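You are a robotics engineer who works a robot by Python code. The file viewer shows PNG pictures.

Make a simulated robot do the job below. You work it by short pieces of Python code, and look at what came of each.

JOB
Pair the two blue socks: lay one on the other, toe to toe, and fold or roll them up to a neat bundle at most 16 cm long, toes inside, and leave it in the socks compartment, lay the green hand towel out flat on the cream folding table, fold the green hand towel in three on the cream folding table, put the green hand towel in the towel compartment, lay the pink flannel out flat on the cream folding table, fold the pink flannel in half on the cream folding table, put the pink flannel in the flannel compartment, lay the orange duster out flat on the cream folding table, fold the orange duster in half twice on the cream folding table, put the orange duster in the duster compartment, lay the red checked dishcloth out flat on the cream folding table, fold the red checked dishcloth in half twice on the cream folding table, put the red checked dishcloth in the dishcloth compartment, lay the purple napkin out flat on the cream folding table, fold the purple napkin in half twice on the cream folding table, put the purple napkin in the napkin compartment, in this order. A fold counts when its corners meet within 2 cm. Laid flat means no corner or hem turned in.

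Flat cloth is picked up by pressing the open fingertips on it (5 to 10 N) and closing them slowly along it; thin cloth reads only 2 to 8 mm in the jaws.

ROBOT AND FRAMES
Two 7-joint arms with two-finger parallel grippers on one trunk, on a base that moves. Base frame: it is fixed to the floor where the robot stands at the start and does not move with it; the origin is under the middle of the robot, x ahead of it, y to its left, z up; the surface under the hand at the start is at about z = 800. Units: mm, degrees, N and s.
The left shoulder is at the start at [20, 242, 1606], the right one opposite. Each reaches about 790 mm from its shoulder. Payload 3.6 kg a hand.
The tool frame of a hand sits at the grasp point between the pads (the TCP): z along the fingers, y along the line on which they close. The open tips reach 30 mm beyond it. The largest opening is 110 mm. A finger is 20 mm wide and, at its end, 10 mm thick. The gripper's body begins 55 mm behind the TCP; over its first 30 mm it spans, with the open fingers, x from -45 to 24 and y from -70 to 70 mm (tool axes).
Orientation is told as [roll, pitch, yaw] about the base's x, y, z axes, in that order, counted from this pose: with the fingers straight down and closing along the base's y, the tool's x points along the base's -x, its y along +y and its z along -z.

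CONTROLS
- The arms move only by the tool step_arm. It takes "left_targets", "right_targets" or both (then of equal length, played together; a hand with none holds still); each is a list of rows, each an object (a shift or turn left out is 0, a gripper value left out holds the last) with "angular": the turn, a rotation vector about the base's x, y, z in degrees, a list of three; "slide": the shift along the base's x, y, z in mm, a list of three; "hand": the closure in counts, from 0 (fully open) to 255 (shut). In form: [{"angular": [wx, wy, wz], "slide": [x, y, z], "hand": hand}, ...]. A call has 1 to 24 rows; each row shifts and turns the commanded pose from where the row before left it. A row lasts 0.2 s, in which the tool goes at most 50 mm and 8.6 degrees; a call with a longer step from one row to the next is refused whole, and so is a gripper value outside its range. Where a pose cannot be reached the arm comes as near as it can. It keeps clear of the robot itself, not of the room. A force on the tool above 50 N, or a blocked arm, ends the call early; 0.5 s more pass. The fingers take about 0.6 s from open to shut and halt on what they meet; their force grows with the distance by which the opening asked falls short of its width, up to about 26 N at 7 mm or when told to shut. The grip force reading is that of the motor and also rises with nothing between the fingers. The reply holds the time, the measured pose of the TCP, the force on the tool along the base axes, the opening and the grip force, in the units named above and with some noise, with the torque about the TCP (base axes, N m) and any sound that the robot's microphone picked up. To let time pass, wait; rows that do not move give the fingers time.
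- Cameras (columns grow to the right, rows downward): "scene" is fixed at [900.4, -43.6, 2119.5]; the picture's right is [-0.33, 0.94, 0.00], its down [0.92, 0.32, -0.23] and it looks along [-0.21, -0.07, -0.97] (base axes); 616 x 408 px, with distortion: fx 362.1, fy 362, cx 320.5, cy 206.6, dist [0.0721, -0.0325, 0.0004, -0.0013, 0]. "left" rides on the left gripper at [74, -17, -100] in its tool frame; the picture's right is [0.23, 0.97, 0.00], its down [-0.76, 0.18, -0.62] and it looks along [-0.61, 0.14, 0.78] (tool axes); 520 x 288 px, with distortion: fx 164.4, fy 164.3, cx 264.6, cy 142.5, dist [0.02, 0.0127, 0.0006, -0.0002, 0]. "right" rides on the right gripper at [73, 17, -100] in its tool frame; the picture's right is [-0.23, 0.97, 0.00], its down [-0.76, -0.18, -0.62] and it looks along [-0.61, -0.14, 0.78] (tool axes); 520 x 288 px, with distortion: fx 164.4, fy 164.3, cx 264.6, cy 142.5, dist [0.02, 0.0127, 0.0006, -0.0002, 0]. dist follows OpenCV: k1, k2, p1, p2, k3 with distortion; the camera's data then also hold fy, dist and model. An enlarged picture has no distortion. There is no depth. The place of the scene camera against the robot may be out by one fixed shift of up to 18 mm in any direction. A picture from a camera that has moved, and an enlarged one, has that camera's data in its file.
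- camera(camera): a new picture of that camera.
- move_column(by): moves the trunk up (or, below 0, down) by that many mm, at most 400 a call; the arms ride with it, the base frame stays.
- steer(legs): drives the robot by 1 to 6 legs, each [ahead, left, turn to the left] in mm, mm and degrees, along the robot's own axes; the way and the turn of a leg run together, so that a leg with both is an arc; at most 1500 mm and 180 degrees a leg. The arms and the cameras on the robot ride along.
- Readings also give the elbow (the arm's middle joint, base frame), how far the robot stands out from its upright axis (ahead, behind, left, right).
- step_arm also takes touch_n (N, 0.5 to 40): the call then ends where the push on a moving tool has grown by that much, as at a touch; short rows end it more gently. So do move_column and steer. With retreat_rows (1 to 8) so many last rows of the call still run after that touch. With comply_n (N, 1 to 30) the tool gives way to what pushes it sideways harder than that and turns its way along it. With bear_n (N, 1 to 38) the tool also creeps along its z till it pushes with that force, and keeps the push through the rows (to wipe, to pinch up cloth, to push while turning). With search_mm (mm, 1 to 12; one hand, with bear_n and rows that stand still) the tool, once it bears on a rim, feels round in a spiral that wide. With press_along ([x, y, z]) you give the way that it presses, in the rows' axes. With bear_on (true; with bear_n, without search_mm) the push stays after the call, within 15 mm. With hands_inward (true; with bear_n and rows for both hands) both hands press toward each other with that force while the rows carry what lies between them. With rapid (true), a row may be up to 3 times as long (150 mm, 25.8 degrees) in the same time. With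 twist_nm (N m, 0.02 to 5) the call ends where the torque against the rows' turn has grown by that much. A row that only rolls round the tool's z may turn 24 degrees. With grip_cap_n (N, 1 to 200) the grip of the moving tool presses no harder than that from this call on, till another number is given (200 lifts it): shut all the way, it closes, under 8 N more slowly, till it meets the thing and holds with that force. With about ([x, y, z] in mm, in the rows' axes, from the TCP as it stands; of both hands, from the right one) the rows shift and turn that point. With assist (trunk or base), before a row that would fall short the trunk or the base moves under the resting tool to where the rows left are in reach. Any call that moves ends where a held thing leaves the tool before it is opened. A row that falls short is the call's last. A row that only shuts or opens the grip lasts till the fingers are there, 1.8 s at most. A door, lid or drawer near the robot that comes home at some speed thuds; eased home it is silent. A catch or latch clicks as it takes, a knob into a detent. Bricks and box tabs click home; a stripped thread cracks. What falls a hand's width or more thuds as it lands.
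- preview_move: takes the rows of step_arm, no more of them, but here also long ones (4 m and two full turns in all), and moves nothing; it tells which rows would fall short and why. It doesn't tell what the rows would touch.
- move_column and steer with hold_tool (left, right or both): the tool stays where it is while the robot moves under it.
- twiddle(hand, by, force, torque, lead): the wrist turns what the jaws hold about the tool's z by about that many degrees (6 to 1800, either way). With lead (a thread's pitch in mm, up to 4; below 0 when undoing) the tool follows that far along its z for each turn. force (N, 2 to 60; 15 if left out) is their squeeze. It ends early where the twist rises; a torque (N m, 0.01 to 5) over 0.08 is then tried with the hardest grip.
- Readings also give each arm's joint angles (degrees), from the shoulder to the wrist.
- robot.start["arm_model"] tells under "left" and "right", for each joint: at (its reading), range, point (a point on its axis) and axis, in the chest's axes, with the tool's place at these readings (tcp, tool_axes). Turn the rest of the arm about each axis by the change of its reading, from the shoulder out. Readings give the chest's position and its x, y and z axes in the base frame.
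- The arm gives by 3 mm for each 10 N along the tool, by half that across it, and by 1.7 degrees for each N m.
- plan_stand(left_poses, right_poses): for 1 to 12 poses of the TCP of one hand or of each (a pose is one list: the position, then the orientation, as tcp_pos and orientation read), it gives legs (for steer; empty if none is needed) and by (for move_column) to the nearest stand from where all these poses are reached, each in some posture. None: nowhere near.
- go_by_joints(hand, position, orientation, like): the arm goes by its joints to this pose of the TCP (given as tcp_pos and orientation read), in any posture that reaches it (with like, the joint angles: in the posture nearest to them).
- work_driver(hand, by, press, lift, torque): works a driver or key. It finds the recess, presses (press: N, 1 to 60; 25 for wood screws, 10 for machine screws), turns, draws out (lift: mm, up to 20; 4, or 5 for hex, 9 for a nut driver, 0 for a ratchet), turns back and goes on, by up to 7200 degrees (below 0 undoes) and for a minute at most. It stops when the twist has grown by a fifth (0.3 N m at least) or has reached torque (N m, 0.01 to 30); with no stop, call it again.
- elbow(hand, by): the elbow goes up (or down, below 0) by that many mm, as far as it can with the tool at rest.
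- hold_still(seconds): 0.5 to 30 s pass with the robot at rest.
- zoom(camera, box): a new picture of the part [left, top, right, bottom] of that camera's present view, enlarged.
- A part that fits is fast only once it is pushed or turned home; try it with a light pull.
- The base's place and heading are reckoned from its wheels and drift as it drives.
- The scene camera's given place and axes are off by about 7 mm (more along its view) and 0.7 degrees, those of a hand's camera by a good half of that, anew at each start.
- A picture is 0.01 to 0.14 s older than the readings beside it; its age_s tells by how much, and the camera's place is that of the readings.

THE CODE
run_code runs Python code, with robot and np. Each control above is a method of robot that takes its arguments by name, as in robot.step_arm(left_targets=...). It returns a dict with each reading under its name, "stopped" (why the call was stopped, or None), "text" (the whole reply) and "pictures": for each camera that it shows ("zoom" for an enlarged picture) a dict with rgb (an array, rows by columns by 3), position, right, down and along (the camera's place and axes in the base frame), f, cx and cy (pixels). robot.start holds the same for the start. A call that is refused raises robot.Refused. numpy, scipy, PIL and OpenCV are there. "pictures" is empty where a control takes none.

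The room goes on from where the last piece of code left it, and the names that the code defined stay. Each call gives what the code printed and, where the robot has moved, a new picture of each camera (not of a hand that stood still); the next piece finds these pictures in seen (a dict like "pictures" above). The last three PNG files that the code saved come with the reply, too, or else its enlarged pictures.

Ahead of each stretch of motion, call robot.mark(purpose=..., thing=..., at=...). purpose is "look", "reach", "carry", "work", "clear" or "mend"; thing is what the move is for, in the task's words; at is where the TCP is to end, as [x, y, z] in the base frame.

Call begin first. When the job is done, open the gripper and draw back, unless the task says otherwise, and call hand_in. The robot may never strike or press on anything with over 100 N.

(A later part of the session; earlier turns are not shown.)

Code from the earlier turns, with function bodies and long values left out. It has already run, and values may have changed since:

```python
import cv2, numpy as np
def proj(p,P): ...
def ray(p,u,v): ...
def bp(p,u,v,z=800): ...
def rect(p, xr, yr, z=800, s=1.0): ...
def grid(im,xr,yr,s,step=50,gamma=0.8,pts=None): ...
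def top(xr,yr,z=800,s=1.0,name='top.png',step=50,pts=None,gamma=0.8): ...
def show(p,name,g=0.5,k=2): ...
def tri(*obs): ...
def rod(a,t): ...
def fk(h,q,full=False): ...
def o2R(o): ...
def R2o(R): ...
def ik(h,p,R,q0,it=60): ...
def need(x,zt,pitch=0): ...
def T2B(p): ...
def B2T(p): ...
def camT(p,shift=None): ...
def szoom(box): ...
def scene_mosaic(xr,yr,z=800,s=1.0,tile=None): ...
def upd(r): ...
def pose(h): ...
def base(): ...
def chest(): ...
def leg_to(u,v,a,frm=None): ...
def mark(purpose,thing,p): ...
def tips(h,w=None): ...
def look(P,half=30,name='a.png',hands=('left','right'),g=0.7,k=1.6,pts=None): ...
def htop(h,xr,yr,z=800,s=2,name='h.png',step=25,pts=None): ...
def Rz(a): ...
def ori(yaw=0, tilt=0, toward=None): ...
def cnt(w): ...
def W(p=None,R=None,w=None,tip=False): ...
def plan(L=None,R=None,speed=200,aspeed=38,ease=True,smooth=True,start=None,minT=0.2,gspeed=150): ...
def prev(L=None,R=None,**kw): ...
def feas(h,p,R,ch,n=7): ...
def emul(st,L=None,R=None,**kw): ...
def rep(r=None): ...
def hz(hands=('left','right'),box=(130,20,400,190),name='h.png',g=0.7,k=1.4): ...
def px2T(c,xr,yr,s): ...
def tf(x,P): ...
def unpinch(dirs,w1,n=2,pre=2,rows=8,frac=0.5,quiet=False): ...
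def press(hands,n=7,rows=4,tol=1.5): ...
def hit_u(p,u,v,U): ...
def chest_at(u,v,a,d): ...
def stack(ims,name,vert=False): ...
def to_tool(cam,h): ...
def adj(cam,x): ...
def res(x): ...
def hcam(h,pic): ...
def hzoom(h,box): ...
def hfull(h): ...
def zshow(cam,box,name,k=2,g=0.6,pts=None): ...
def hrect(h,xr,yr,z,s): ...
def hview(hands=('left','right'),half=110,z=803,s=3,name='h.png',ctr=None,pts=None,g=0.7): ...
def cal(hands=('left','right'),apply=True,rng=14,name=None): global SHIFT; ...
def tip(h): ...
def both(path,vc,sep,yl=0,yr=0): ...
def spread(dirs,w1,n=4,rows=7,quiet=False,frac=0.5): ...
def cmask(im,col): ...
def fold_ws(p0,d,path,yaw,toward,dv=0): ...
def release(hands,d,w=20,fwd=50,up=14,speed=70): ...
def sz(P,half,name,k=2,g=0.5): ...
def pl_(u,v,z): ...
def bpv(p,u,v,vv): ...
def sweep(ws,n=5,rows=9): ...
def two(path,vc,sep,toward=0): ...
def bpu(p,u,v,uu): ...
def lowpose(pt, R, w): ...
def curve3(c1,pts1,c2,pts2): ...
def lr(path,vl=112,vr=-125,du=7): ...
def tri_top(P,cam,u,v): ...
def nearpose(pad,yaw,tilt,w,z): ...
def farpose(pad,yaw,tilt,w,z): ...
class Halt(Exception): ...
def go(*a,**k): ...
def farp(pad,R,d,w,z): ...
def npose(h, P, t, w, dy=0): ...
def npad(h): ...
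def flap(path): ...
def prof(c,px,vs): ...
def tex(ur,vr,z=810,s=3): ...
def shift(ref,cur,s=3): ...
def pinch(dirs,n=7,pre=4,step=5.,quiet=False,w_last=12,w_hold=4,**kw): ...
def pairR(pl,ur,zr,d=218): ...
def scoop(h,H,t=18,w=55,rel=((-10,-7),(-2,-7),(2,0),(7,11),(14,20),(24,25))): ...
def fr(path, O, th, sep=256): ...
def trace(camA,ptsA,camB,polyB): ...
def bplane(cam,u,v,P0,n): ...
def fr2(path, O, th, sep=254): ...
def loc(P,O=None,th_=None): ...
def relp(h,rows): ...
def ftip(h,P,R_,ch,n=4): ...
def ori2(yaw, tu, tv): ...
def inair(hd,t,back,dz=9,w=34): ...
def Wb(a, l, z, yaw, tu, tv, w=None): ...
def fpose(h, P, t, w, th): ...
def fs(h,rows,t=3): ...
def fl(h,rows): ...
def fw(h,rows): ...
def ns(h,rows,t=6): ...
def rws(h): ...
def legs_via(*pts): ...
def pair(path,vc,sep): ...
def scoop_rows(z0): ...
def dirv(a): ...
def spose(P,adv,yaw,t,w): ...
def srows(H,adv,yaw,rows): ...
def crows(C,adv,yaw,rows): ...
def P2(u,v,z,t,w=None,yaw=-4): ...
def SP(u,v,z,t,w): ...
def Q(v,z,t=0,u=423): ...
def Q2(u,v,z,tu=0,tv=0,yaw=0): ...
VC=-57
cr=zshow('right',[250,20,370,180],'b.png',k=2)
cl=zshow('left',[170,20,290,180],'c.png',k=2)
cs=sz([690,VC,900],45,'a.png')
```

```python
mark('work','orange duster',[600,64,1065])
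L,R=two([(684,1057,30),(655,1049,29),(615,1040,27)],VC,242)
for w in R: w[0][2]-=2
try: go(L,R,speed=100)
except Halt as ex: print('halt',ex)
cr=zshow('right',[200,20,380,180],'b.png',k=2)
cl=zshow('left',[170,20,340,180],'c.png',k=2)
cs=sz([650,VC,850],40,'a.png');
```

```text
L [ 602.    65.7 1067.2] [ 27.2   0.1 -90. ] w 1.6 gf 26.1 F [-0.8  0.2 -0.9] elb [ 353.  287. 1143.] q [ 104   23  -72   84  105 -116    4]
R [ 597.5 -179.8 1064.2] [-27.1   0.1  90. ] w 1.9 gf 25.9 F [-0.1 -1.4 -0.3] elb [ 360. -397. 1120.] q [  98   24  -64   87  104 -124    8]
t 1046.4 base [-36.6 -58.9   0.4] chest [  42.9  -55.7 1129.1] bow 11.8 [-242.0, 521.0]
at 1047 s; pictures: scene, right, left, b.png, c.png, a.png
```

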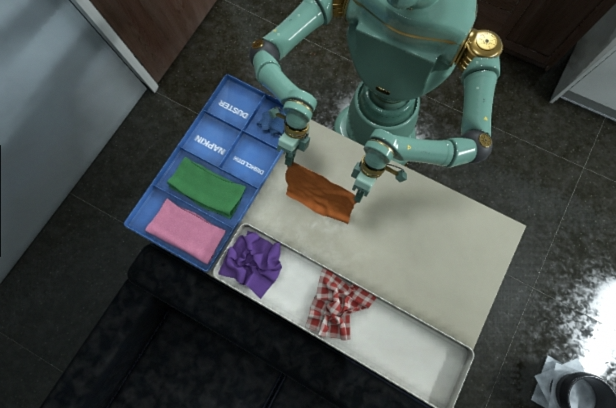

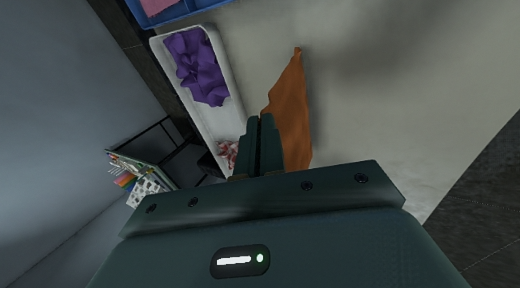

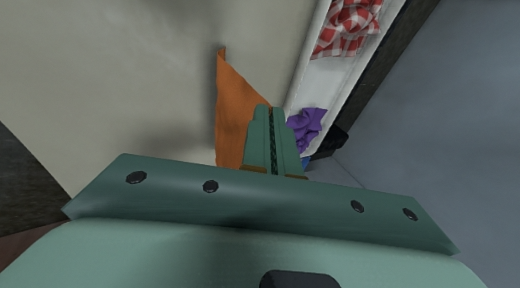

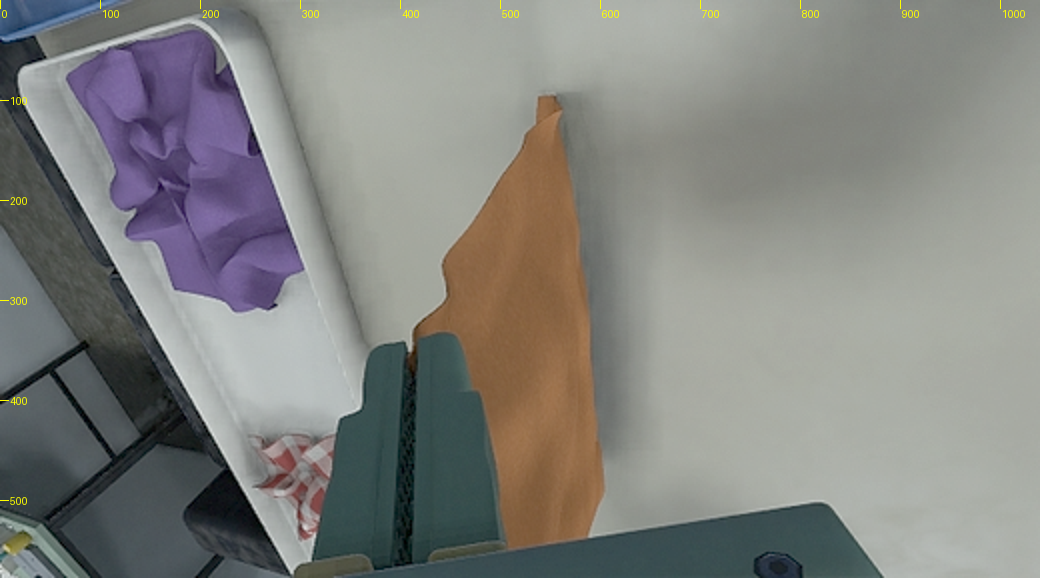

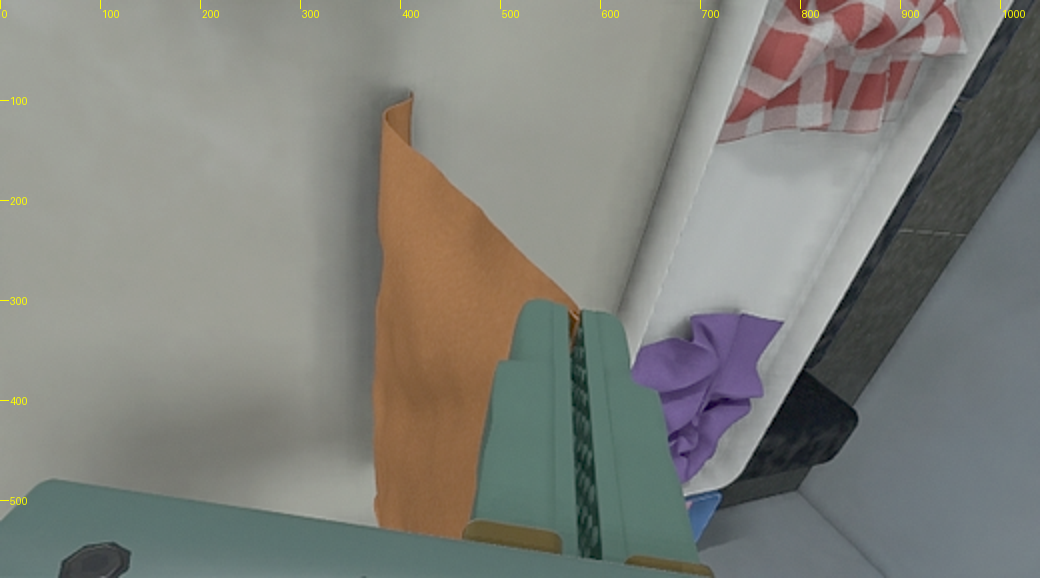

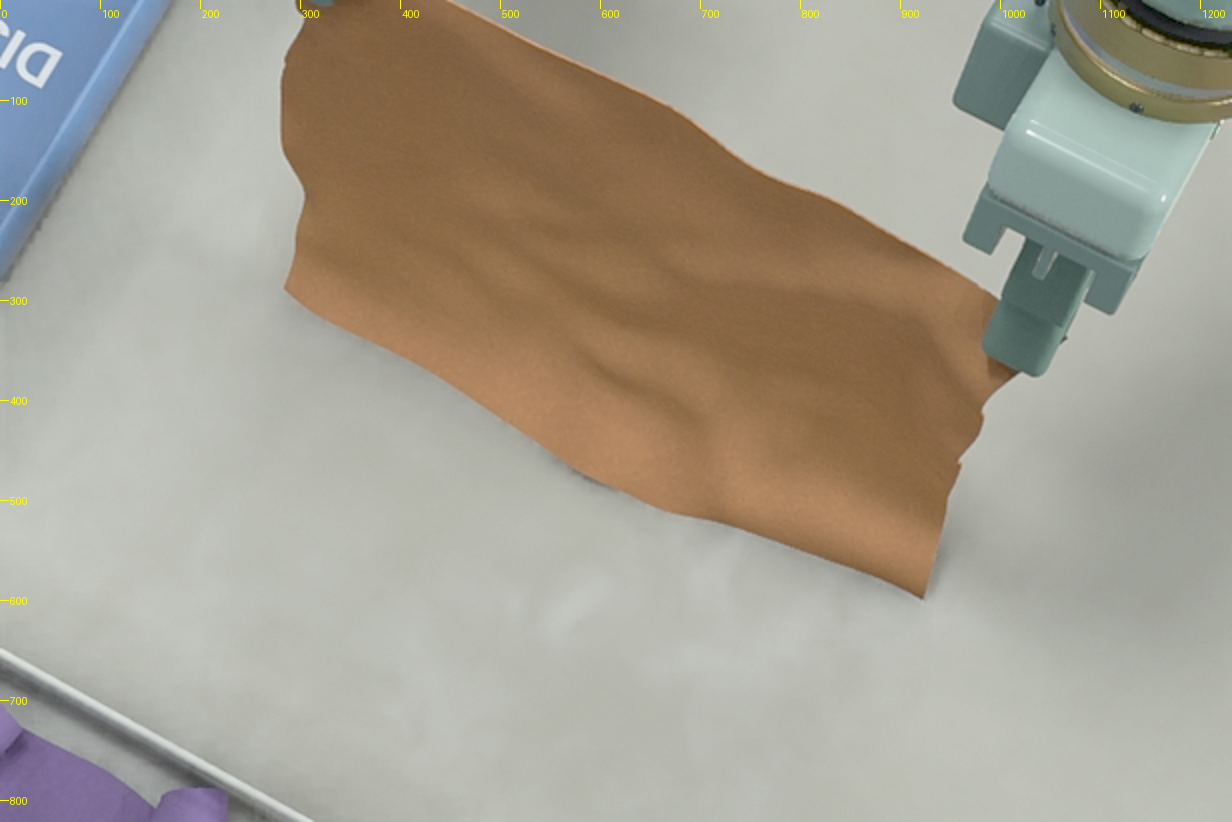

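```python
print(bp(cs,286,288,802),bp(cs,924,598,802))
mark('work','orange duster',[385,64,850])
L,R=two([(585,1005,27),(530,945,28),(472,885,30),(424,842,32),(396,822,35)],VC,241)
try: go(L,R,speed=140)
except Halt as ex: print('halt',ex)
top((320,720),(-260,160),802,2.2,'a.png')
cr=zshow('right',[130,40,370,190],'b.png',k=1.5)
cl=zshow('left',[160,40,400,190],'c.png',k=1.5)
```

```text
[ 656.6 -192.7  802. ] [648.1  66.1 802. ]
L [379.8  62.5 848.6] [ 34.6  -0.1 -89.8] w 1.6 gf 26.3 F [ 0.1 -0.6 -0.4] elb [ 297.  350. 1007.] q [  76   37  -94  137   68 -120   49]
R [ 382.  -174.8  845.1] [-34.6   0.   89.8] w 1.9 gf 25.9 F [ 0.1  0.2 -0.5] elb [ 284. -461.  976.] q [  67   38  -85  138   68 -126   45]
t 1050.0 base [-36.6 -58.9   0.4] chest [  42.6  -55.4 1130.2] bow 11.7 [-242.0, 521.0]
at 1050 s; pictures: scene, right, left, a.png, b.png, c.png
```

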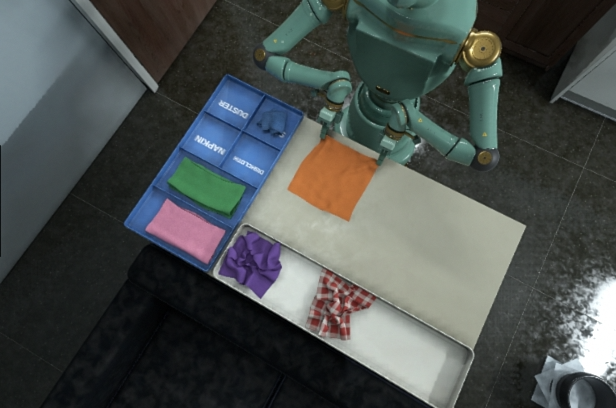

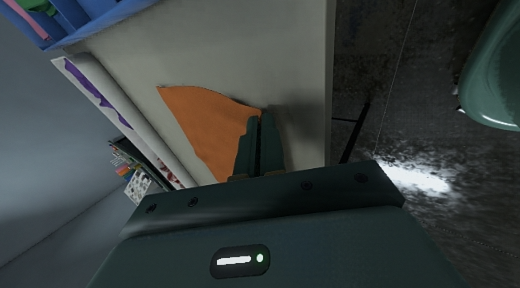

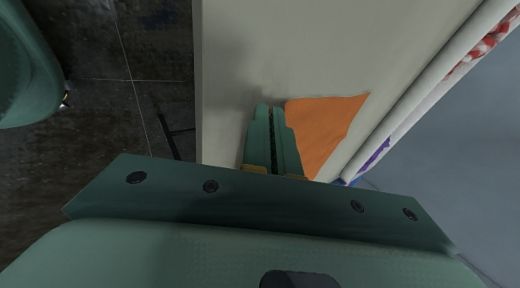

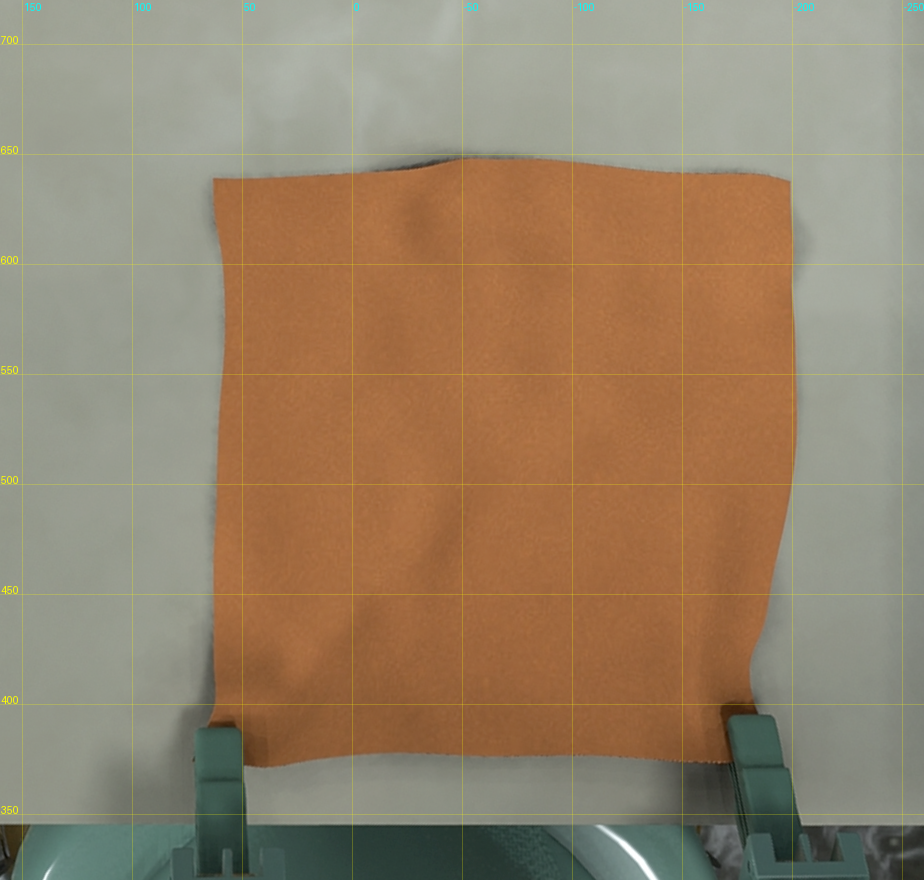

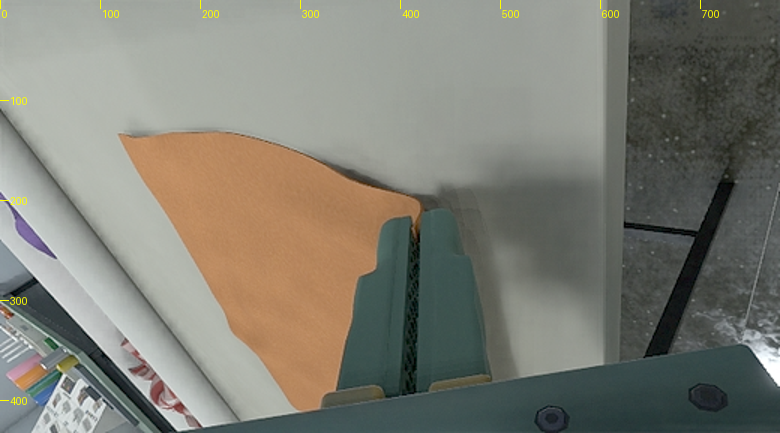

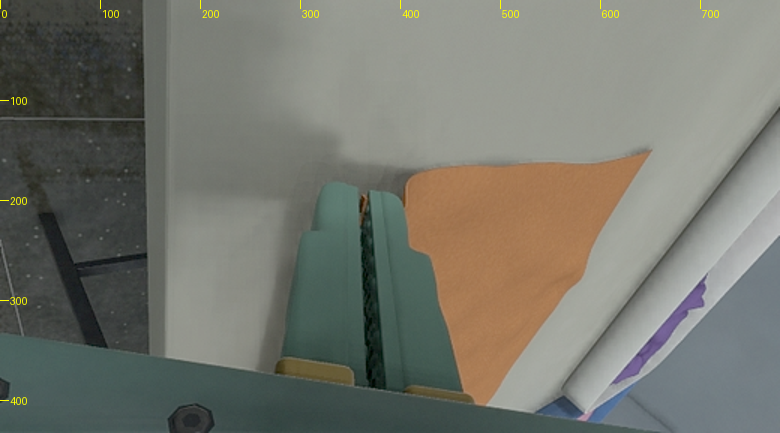

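```python
mark('clear','orange duster',[365,63,890])
rows=((0,-1,36,14),(-5,3,34,22),(-12,15,30,26),(-18,42,18,40))
L=[W([388,63,815],ori(-90,36,0),tip=True)]+[npose('left',[387+a,63,814+b],t,w) for a,b,t,w in rows]
R=[W([388,-182,815],ori(90,36,0),tip=True)]+[npose('right',[387+a,-182,814+b],t,w) for a,b,t,w in rows]
print(prev(L,R)[1][:300])
try: go(L,R,speed=45)
except Halt as ex: print('halt',ex)
top((320,720),(-260,160),802,2.2,'a.png')
cr=zshow('right',[130,0,370,190],'b.png',k=1.5)
cl=zshow('left',[160,0,400,190],'c.png',k=1.5)
```

```text
every row is in reach
L [377.7  63.7 888.9] [ 18.2  -0.  -90. ] w 40.3 gf 0.1 F [-0.3 -0.2  0.1] elb [ 313.  351. 1051.] q [  86   37  -86  134   99 -118   44]
R [ 377.9 -181.7  892.6] [-18.3  -0.2  90. ] w 39.8 gf 0.0 F [-0.7  1.  -0.7] elb [ 306. -469. 1020.] q [  77   39  -76  135  101 -127   45]
t 1053.4 base [-36.6 -58.9   0.4] chest [  42.7  -56.1 1128.6] bow 11.8 [-242.0, 521.0]
at 1053 s; pictures: scene, right, left, a.png, b.png, c.png
```

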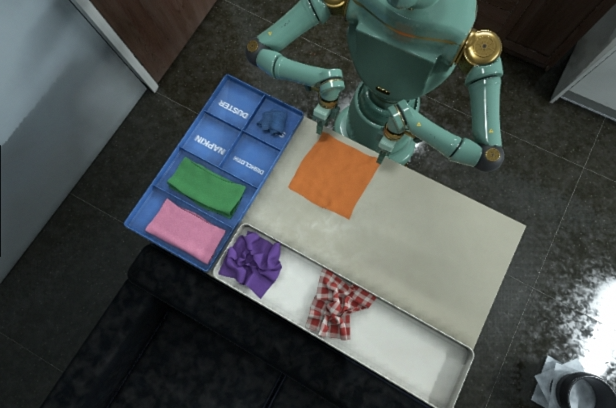

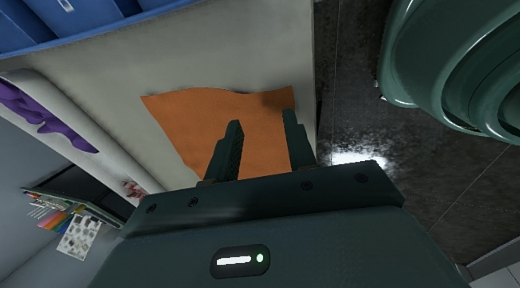

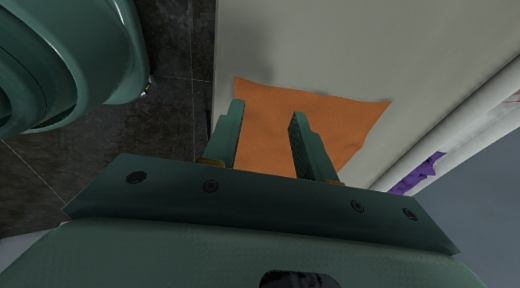

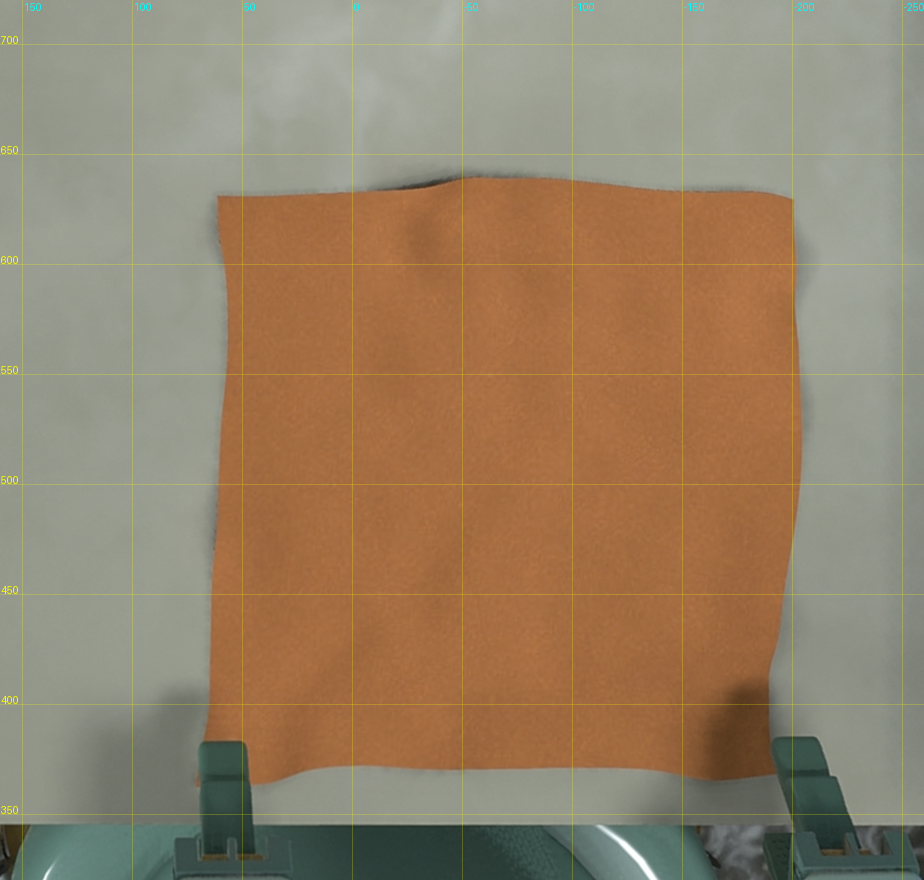

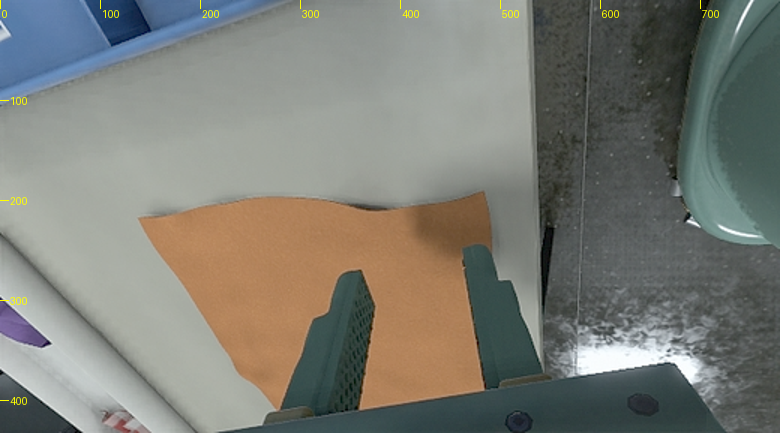

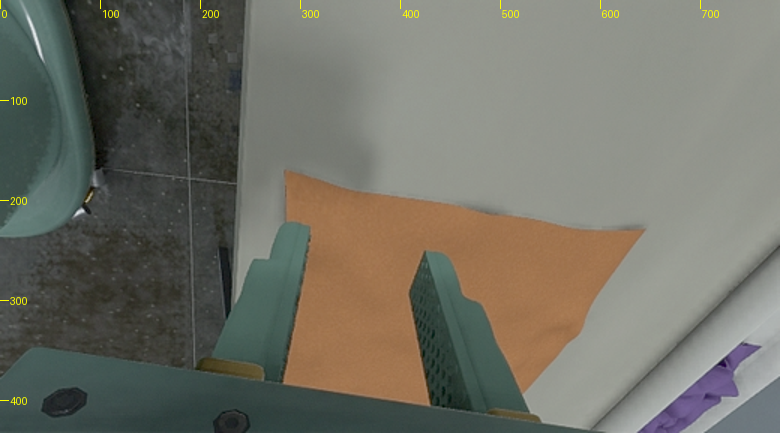

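```python
print(bp(cr,484,192,802),bp(cl,285,170,802),bp(cr,139,218,803),bp(cl,646,229,803))
th=0.;e=dirv(0);n=dirv(90)
HH={'left':np.array([631,45,0.]),'right':np.array([632,-184,0.])}
L=[W([500,55,880],ori(-90,6,0),52,tip=True)]+fs('left',[(-8,850,56,4),(-6,818,56,6)])
R=[W([500,-183,880],ori(90,6,0),52,tip=True)]+fs('right',[(-8,850,56,4),(-6,818,56,6)])
mark('reach','orange duster',[612,45,848])
go(L,R,speed=200)
upd(robot.hold_still(seconds=1.0))
top((320,720),(-260,160),802,2.2,'a.png')
cr=zshow('right',[150,20,390,170],'b.png',k=2)
cl=zshow('left',[150,20,390,170],'c.png',k=2)
```

```text
[ 371.4 -193.2  802. ] [365.7  74.4 802. ] [ 623.  -201.6  803. ] [627.   65.3 803. ]
L [610.7  42.7 851. ] [ -5.7  -0.2 -90.3] w 55.4 gf 0.1 F [-0.1 -0.8 -0.5] elb [ 364.  157. 1064.] q [  89    0  -73   30  108 -113  -24]
R [ 613.3 -188.2  850.1] [ 6.1 -0.1 90.4] w 56.0 gf 0.0 F [-0.3 -0.  -0.1] elb [ 367. -304. 1048.] q [  84    6  -62   39  103 -120  -21]
t 1055.8 base [-36.6 -58.9   0.4] chest [  41.5  -57.7 1129. ] bow 11.8 [-242.0, 521.0]
at 1057 s; pictures: scene, right, left, a.png, b.png, c.png
```

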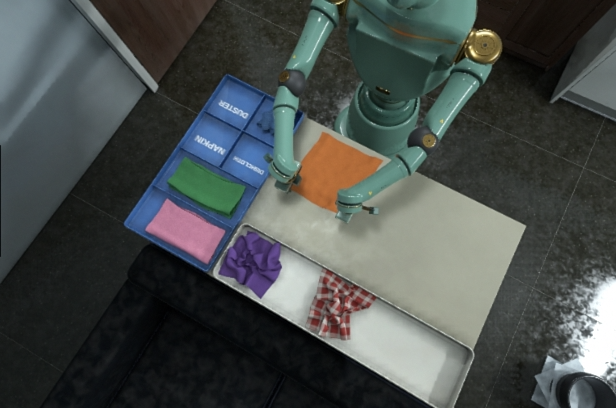

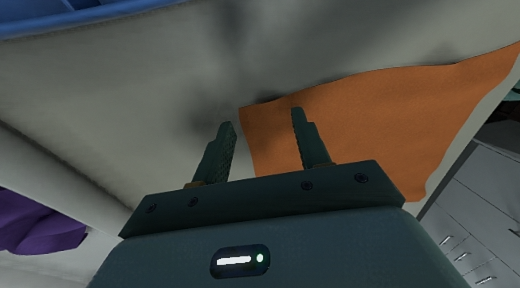

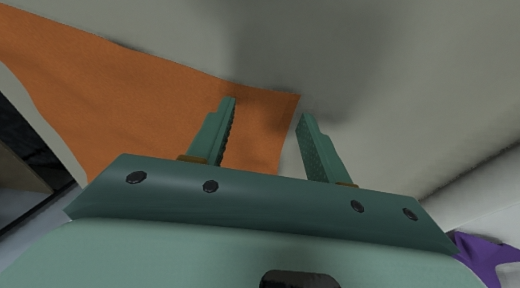

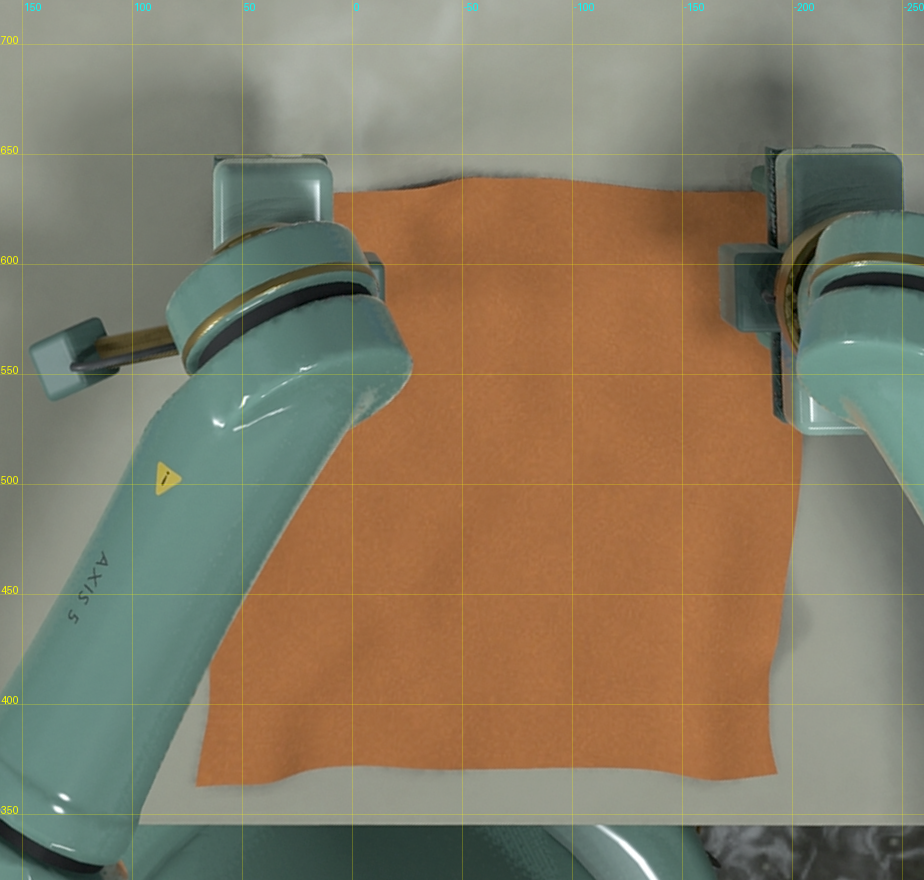

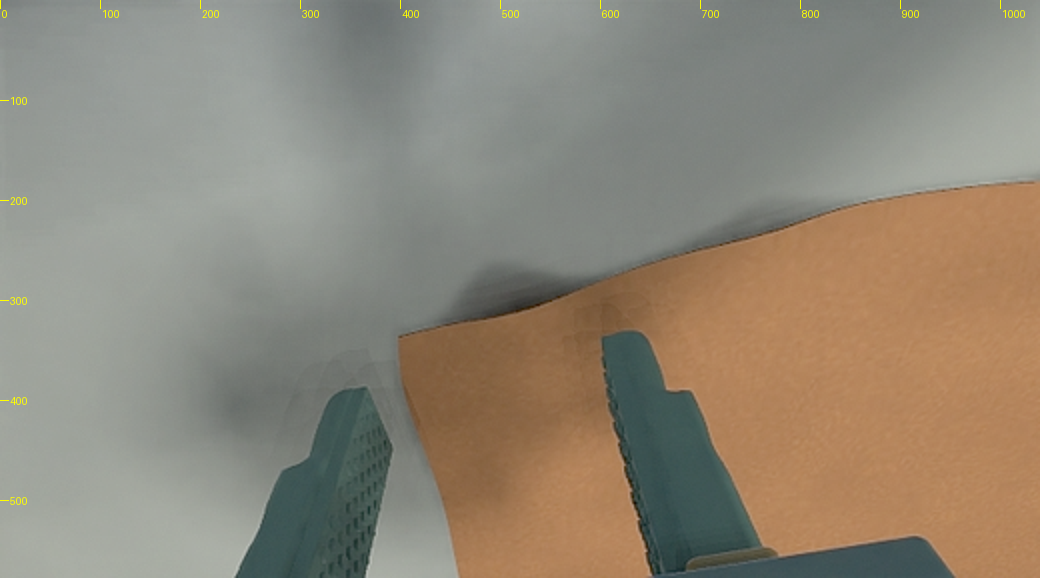

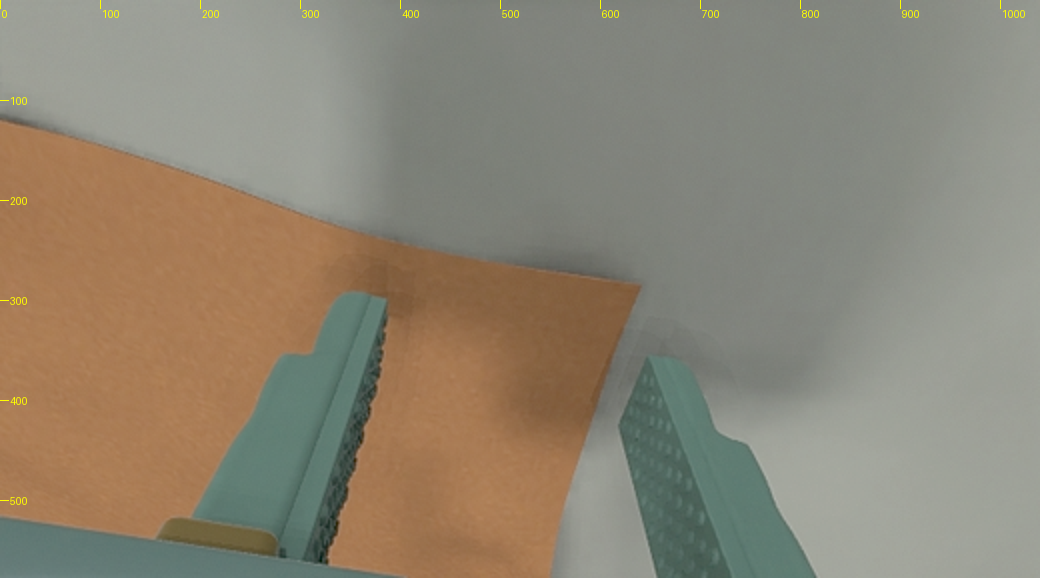

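```python
print([bp(cr,*p,802).round(1) for p in ((399,337),(402,380),(415,420),(435,480))])
print([bp(cl,*p,802).round(1) for p in ((641,285),(620,335),(598,390),(580,445))])
for h in HH:
    T=tips(h);i=np.argmax(T[:,:,0].mean(1));print(h,T[i],T[1-i])
```

```text
[array([ 629.5, -203. ,  802. ]), array([ 632.6, -191.2,  802. ]), array([ 633.1, -178.5,  802. ]), array([ 633.8, -156.9,  802. ])]
[array([633.3,  64.8, 802. ]), array([632.8,  51.8, 802. ]), array([632.5,  35.8, 802. ]), array([633.3,  18. , 802. ])]
left [[635.3  32.8 818.2]
 [635.4  52.8 818.2]
 [645.4  52.7 817.2]
 [645.3  32.7 817.2]] [[580.2  33.1 823.7]
 [580.3  53.1 823.7]
 [570.3  53.2 824.7]
 [570.2  33.2 824.7]]
right [[ 638.1 -177.9  817.3]
 [ 638.2 -197.9  817.3]
 [ 648.1 -197.8  816.2]
 [ 648.  -177.8  816.2]] [[ 582.4 -178.3  823.3]
 [ 582.5 -198.3  823.2]
 [ 572.6 -198.4  824.3]
 [ 572.4 -178.4  824.3]]
at 1057 s; pictures: none, as the robot has not moved
```

```python
HH={'left':np.array([632.8,49.5,0.]),'right':np.array([633,-186.5,0.])}
mark('work','orange duster',[595,50,848])
go(fs('left',[(-5,809,56,6),(-5,802,56,5.5)]),fs('right',[(-5,809,56,6),(-5,802,56,5.5)]),speed=50,quiet=True)
r=press(['left','right'],n=2,rows=2);rep(r)
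ZT={h:tips(h)[:,:,2].min() for h in HH};print(ZT)
for h in HH:
    T=tips(h);i=np.argmax(T[:,:,0].mean(1));print(h,T[i])
def scoop_rows(z0): return [(-2,z0,56,5.5),(5,z0,56,5.5),(9,804.5,56,6),(13,809,54,7),(18,814,44,7),(23,817,34,7)]
Z0={h:min(tips(h)[np.argmax(tips(h)[:,:,0].mean(1))][:2,2].mean()+0.1,801.5) for h in HH};print(Z0)
go(fs('left',scoop_rows(Z0['left'])),fs('right',scoop_rows(Z0['right'])),speed=25)
cr=zshow('right',[170,50,350,160],'b.png',k=2)
cl=zshow('left',[180,50,360,160],'c.png',k=2)
```

```text
L [613.1  50.3 833.6] [ -6.    0.2 -89.6] w 55.4 gf 0.0 F [-1.  -0.5  0.4] elb [ 363.  149. 1061.] q [  88   -3  -73   24  106 -110  -29]
R [ 612.3 -184.6  833. ] [ 5.3 -0.1 89.9] w 56.0 gf 0.1 F [0.4 1.  1.2] elb [ 363. -301. 1037.] q [  83    6  -63   38  100 -116  -22]
t 1059.5 base [-36.6 -58.9   0.4] chest [  41.5  -57.4 1129. ] bow 11.8 [-242.0, 521.0]
{'left': np.float64(799.7889193368742), 'right': np.float64(799.6007742912457)}
left [[637.5  40.6 800.8]
 [637.4  60.6 800.9]
 [647.3  60.7 799.9]
 [647.5  40.7 799.8]]
right [[ 637.4 -174.6  800.6]
 [ 637.4 -194.6  800.5]
 [ 647.3 -194.6  799.6]
 [ 647.4 -174.6  799.6]]
{'left': np.float64(800.9691041154713), 'right': np.float64(800.6419320424861)}
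L [597.8  49.7 849.4] [ -6.5  -0.2 -90.1] w 33.8 gf 0.0 F [ 0.2 -0.7  0.2] elb [ 365.  187. 1054.] q [  87    5  -73   41  111 -116  -18]
R [ 597.  -185.7  848.5] [ 6.9  0.3 90. ] w 34.3 gf 0.0 F [ 0.4 -0.1  0.2] elb [ 362. -325. 1036.] q [  82   10  -63   48  106 -123  -14]
t 1061.3 base [-36.6 -58.9   0.4] chest [  41.7  -57.3 1128.9] bow 11.8 [-242.0, 521.0]
at 1061 s; pictures: scene, right, left, b.png, c.png
```

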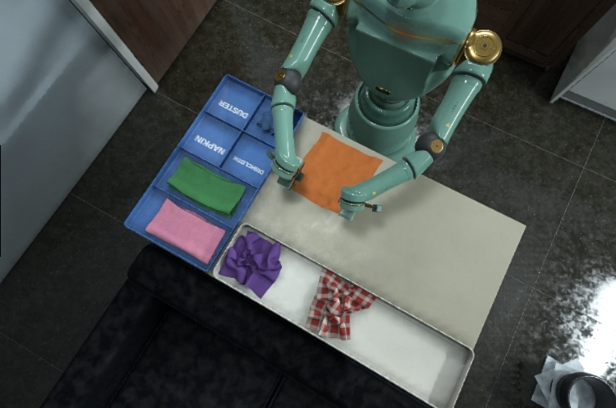

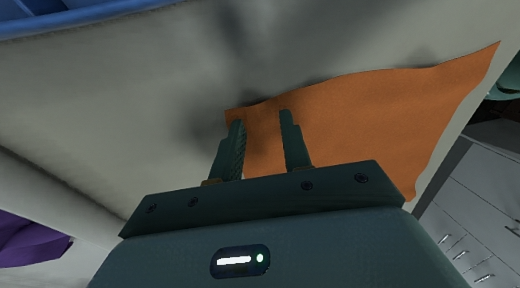

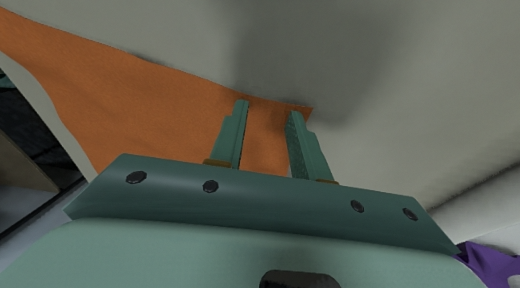

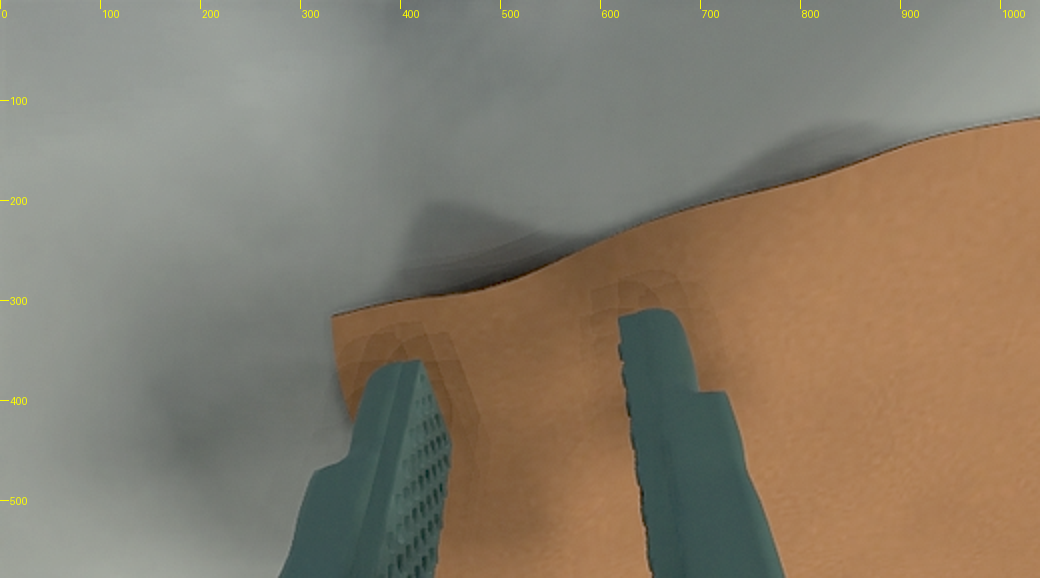

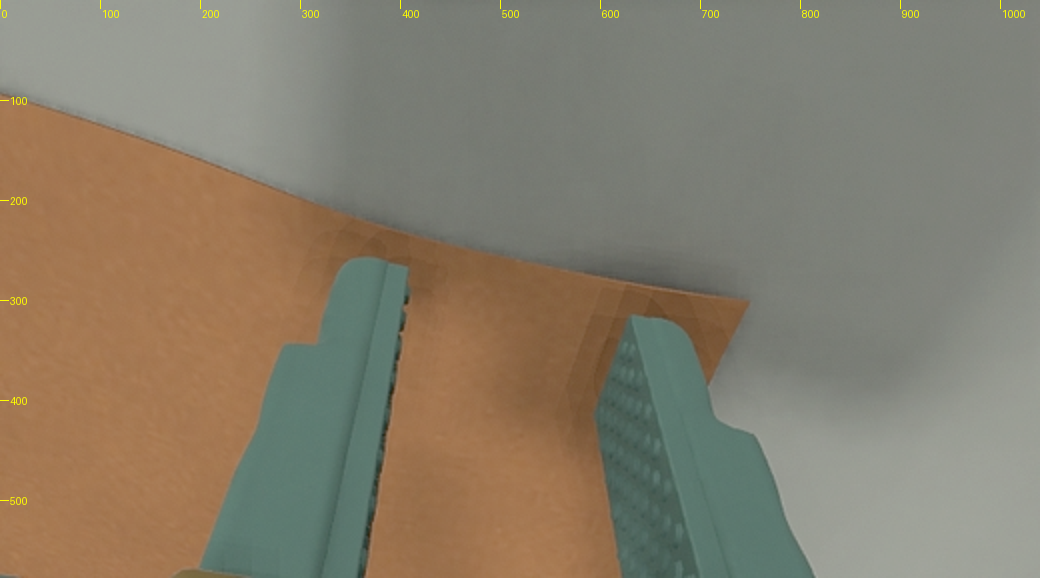

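```python
print(bp(cr,332,316,802),bp(cr,349,420,802),bp(cl,750,301,802),bp(cl,708,385,802))
L=fs('left',scoop_rows(801));R=fs('right',scoop_rows(801))
st={h:fs(h,[(-5,801,56,5.5)])[0] for h in HH}
out,_=plan(L,R,speed=25,start=st)
p=st['left'][0].copy()
for row in out['left_targets']:
    p=p+B2T(np.array(row['slide']));w=110*(1-row['hand']/255);print((p-st['left'][0]).round(1),round(w,1))
```

```text
[ 626.7 -203.8  802. ] [ 631.9 -181.7  802. ] [632.7  62.8 802. ] [632.  45. 802.]
[-2.3  0.   0. ] 56.0
[-7.  0.  0.] 56.0
[-11.1   0.    0.4] 56.0
[-14.1   0.    4.3] 55.7
[-16.1   0.    8.5] 54.0
[-16.2   0.   13. ] 43.6
[-16.2   0.   15.3] 34.0
at 1061 s; pictures: none, as the robot has not moved
```

```python
mark('mend','orange duster',[598,50,833])
HH={'left':np.array([632.2,48,0.]),'right':np.array([631.3,-187,0.])}
rows=[(8,815,44,7),(-4,809,56,6),(-4.5,801.5,56,5.5)]
go(fs('left',rows),fs('right',rows),speed=60,quiet=True)
r=press(['left','right'],n=2.5,rows=2);rep(r)
def farpad(h):
    T=tips(h);return T[np.argmax(T[:,:,:2].mean(1)@e[:2])][:2].mean(0)
print([farpad(h) for h in HH])
s=[float(x) for x in T2B(-e*3.7)]
r=upd(robot.step_arm(left_targets=[{'slide':s}]*3,right_targets=[{'slide':s}]*3,bear_n=2));rep(r)
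print([farpad(h) for h in HH])
cr=zshow('right',[170,50,350,160],'b.png',k=2)
cl=zshow('left',[180,50,360,160],'c.png',k=2)
```

```text
L [610.9  45.8 834.3] [ -5.7   0.1 -90.2] w 55.9 gf 0.0 F [-1.  -1.8  3.4] elb [ 364.  150. 1059.] q [  88   -2  -73   27  106 -110  -28]
R [ 610.6 -187.5  833.8] [ 5.7  0.  89.9] w 56.2 gf 0.2 F [-0.1  0.4  1.2] elb [ 363. -303. 1038.] q [  83    6  -62   39  101 -117  -22]
t 1063.1 base [-36.6 -59.    0.4] chest [  42.4  -56.7 1129.4] bow 11.8 [-242.0, 521.0]
[array([635.8,  45.8, 801.7]), array([ 635.6, -187.5,  801.2])]
L [600.2  47.4 833.5] [ -5.5   0.4 -90. ] w 56.7 gf 0.4 F [0.2 1.2 0.8] elb [ 362.  180. 1048.] q [  86    3  -73   39  107 -112  -20]
R [ 600.3 -187.8  832.6] [ 5.4  0.1 89.9] w 56.3 gf 1.2 F [2.1 0.4 2.1] elb [ 362. -319. 1032.] q [  81   10  -62   47  102 -119  -17]
t 1064.0 base [-36.6 -58.9   0.4] chest [  42.1  -55.4 1128.8] bow 11.8 [-242.0, 521.0]
[array([625.5,  47.6, 800.9]), array([ 625.5, -187.9,  800.1])]
at 1064 s; pictures: scene, right, left, b.png, c.png
```

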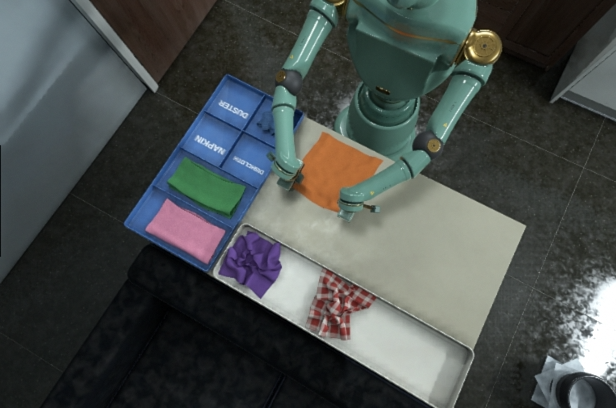

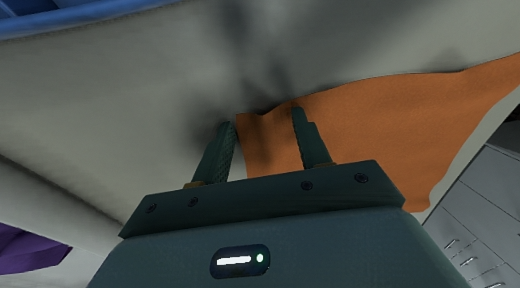

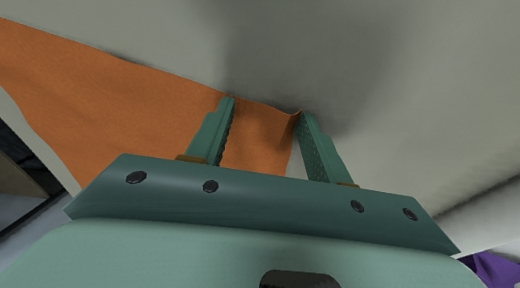

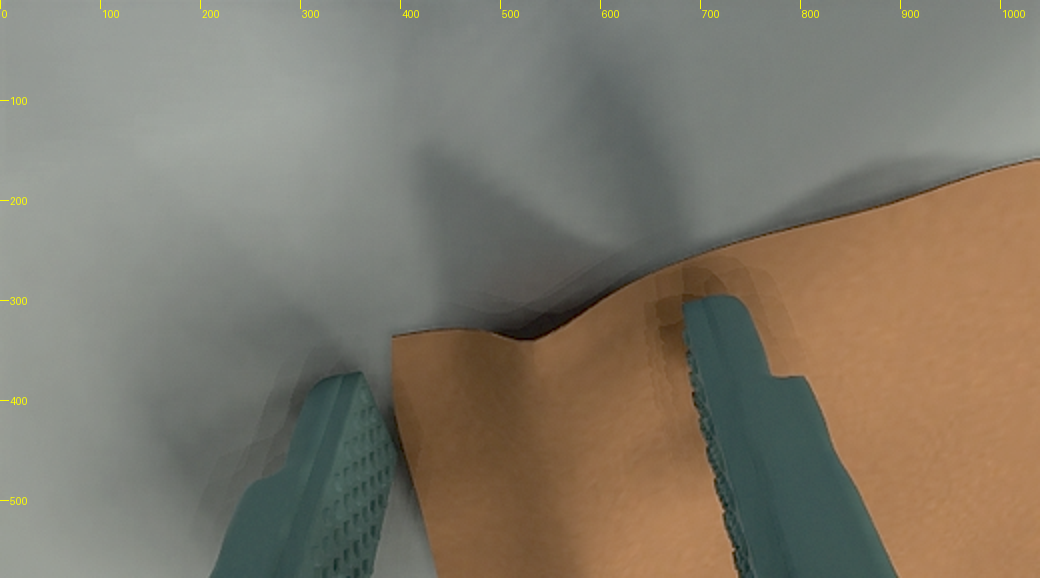

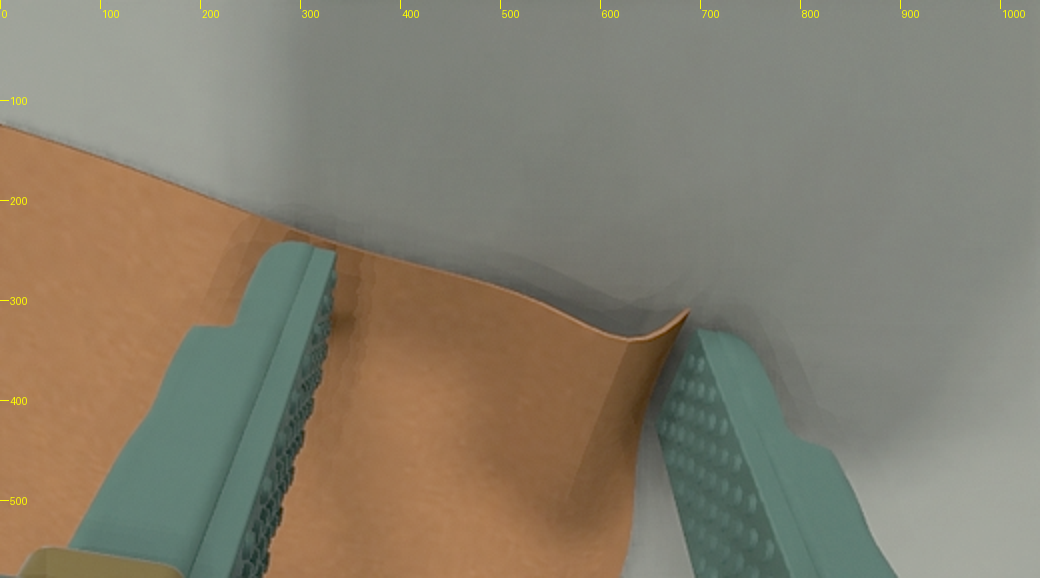

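```python
rows=[(9,804,56,6),(12.5,808.5,54,7),(17.5,813.5,44,7),(23,817,34,7)]
go(fs('left',rows),fs('right',rows),speed=20)
cr=zshow('right',[170,50,350,160],'b.png',k=2)
cl=zshow('left',[180,50,360,160],'c.png',k=2)
```

```text
L [595.8  47.  848.8] [ -7.    0.  -90.1] w 33.6 gf 0.0 F [ 0.4 -0.  -0.4] elb [ 364.  184. 1056.] q [  87    4  -72   40  111 -117  -17]
R [ 594.9 -187.4  847.4] [ 7.2 -0.1 89.9] w 34.1 gf 0.0 F [-0.4 -0.3  0.9] elb [ 364. -328. 1034.] q [  82   10  -62   48  107 -124  -13]
t 1065.7 base [-36.6 -58.9   0.4] chest [  42.1  -55.4 1128.8] bow 11.8 [-242.0, 521.0]
at 1066 s; pictures: scene, right, left, b.png, c.png
```

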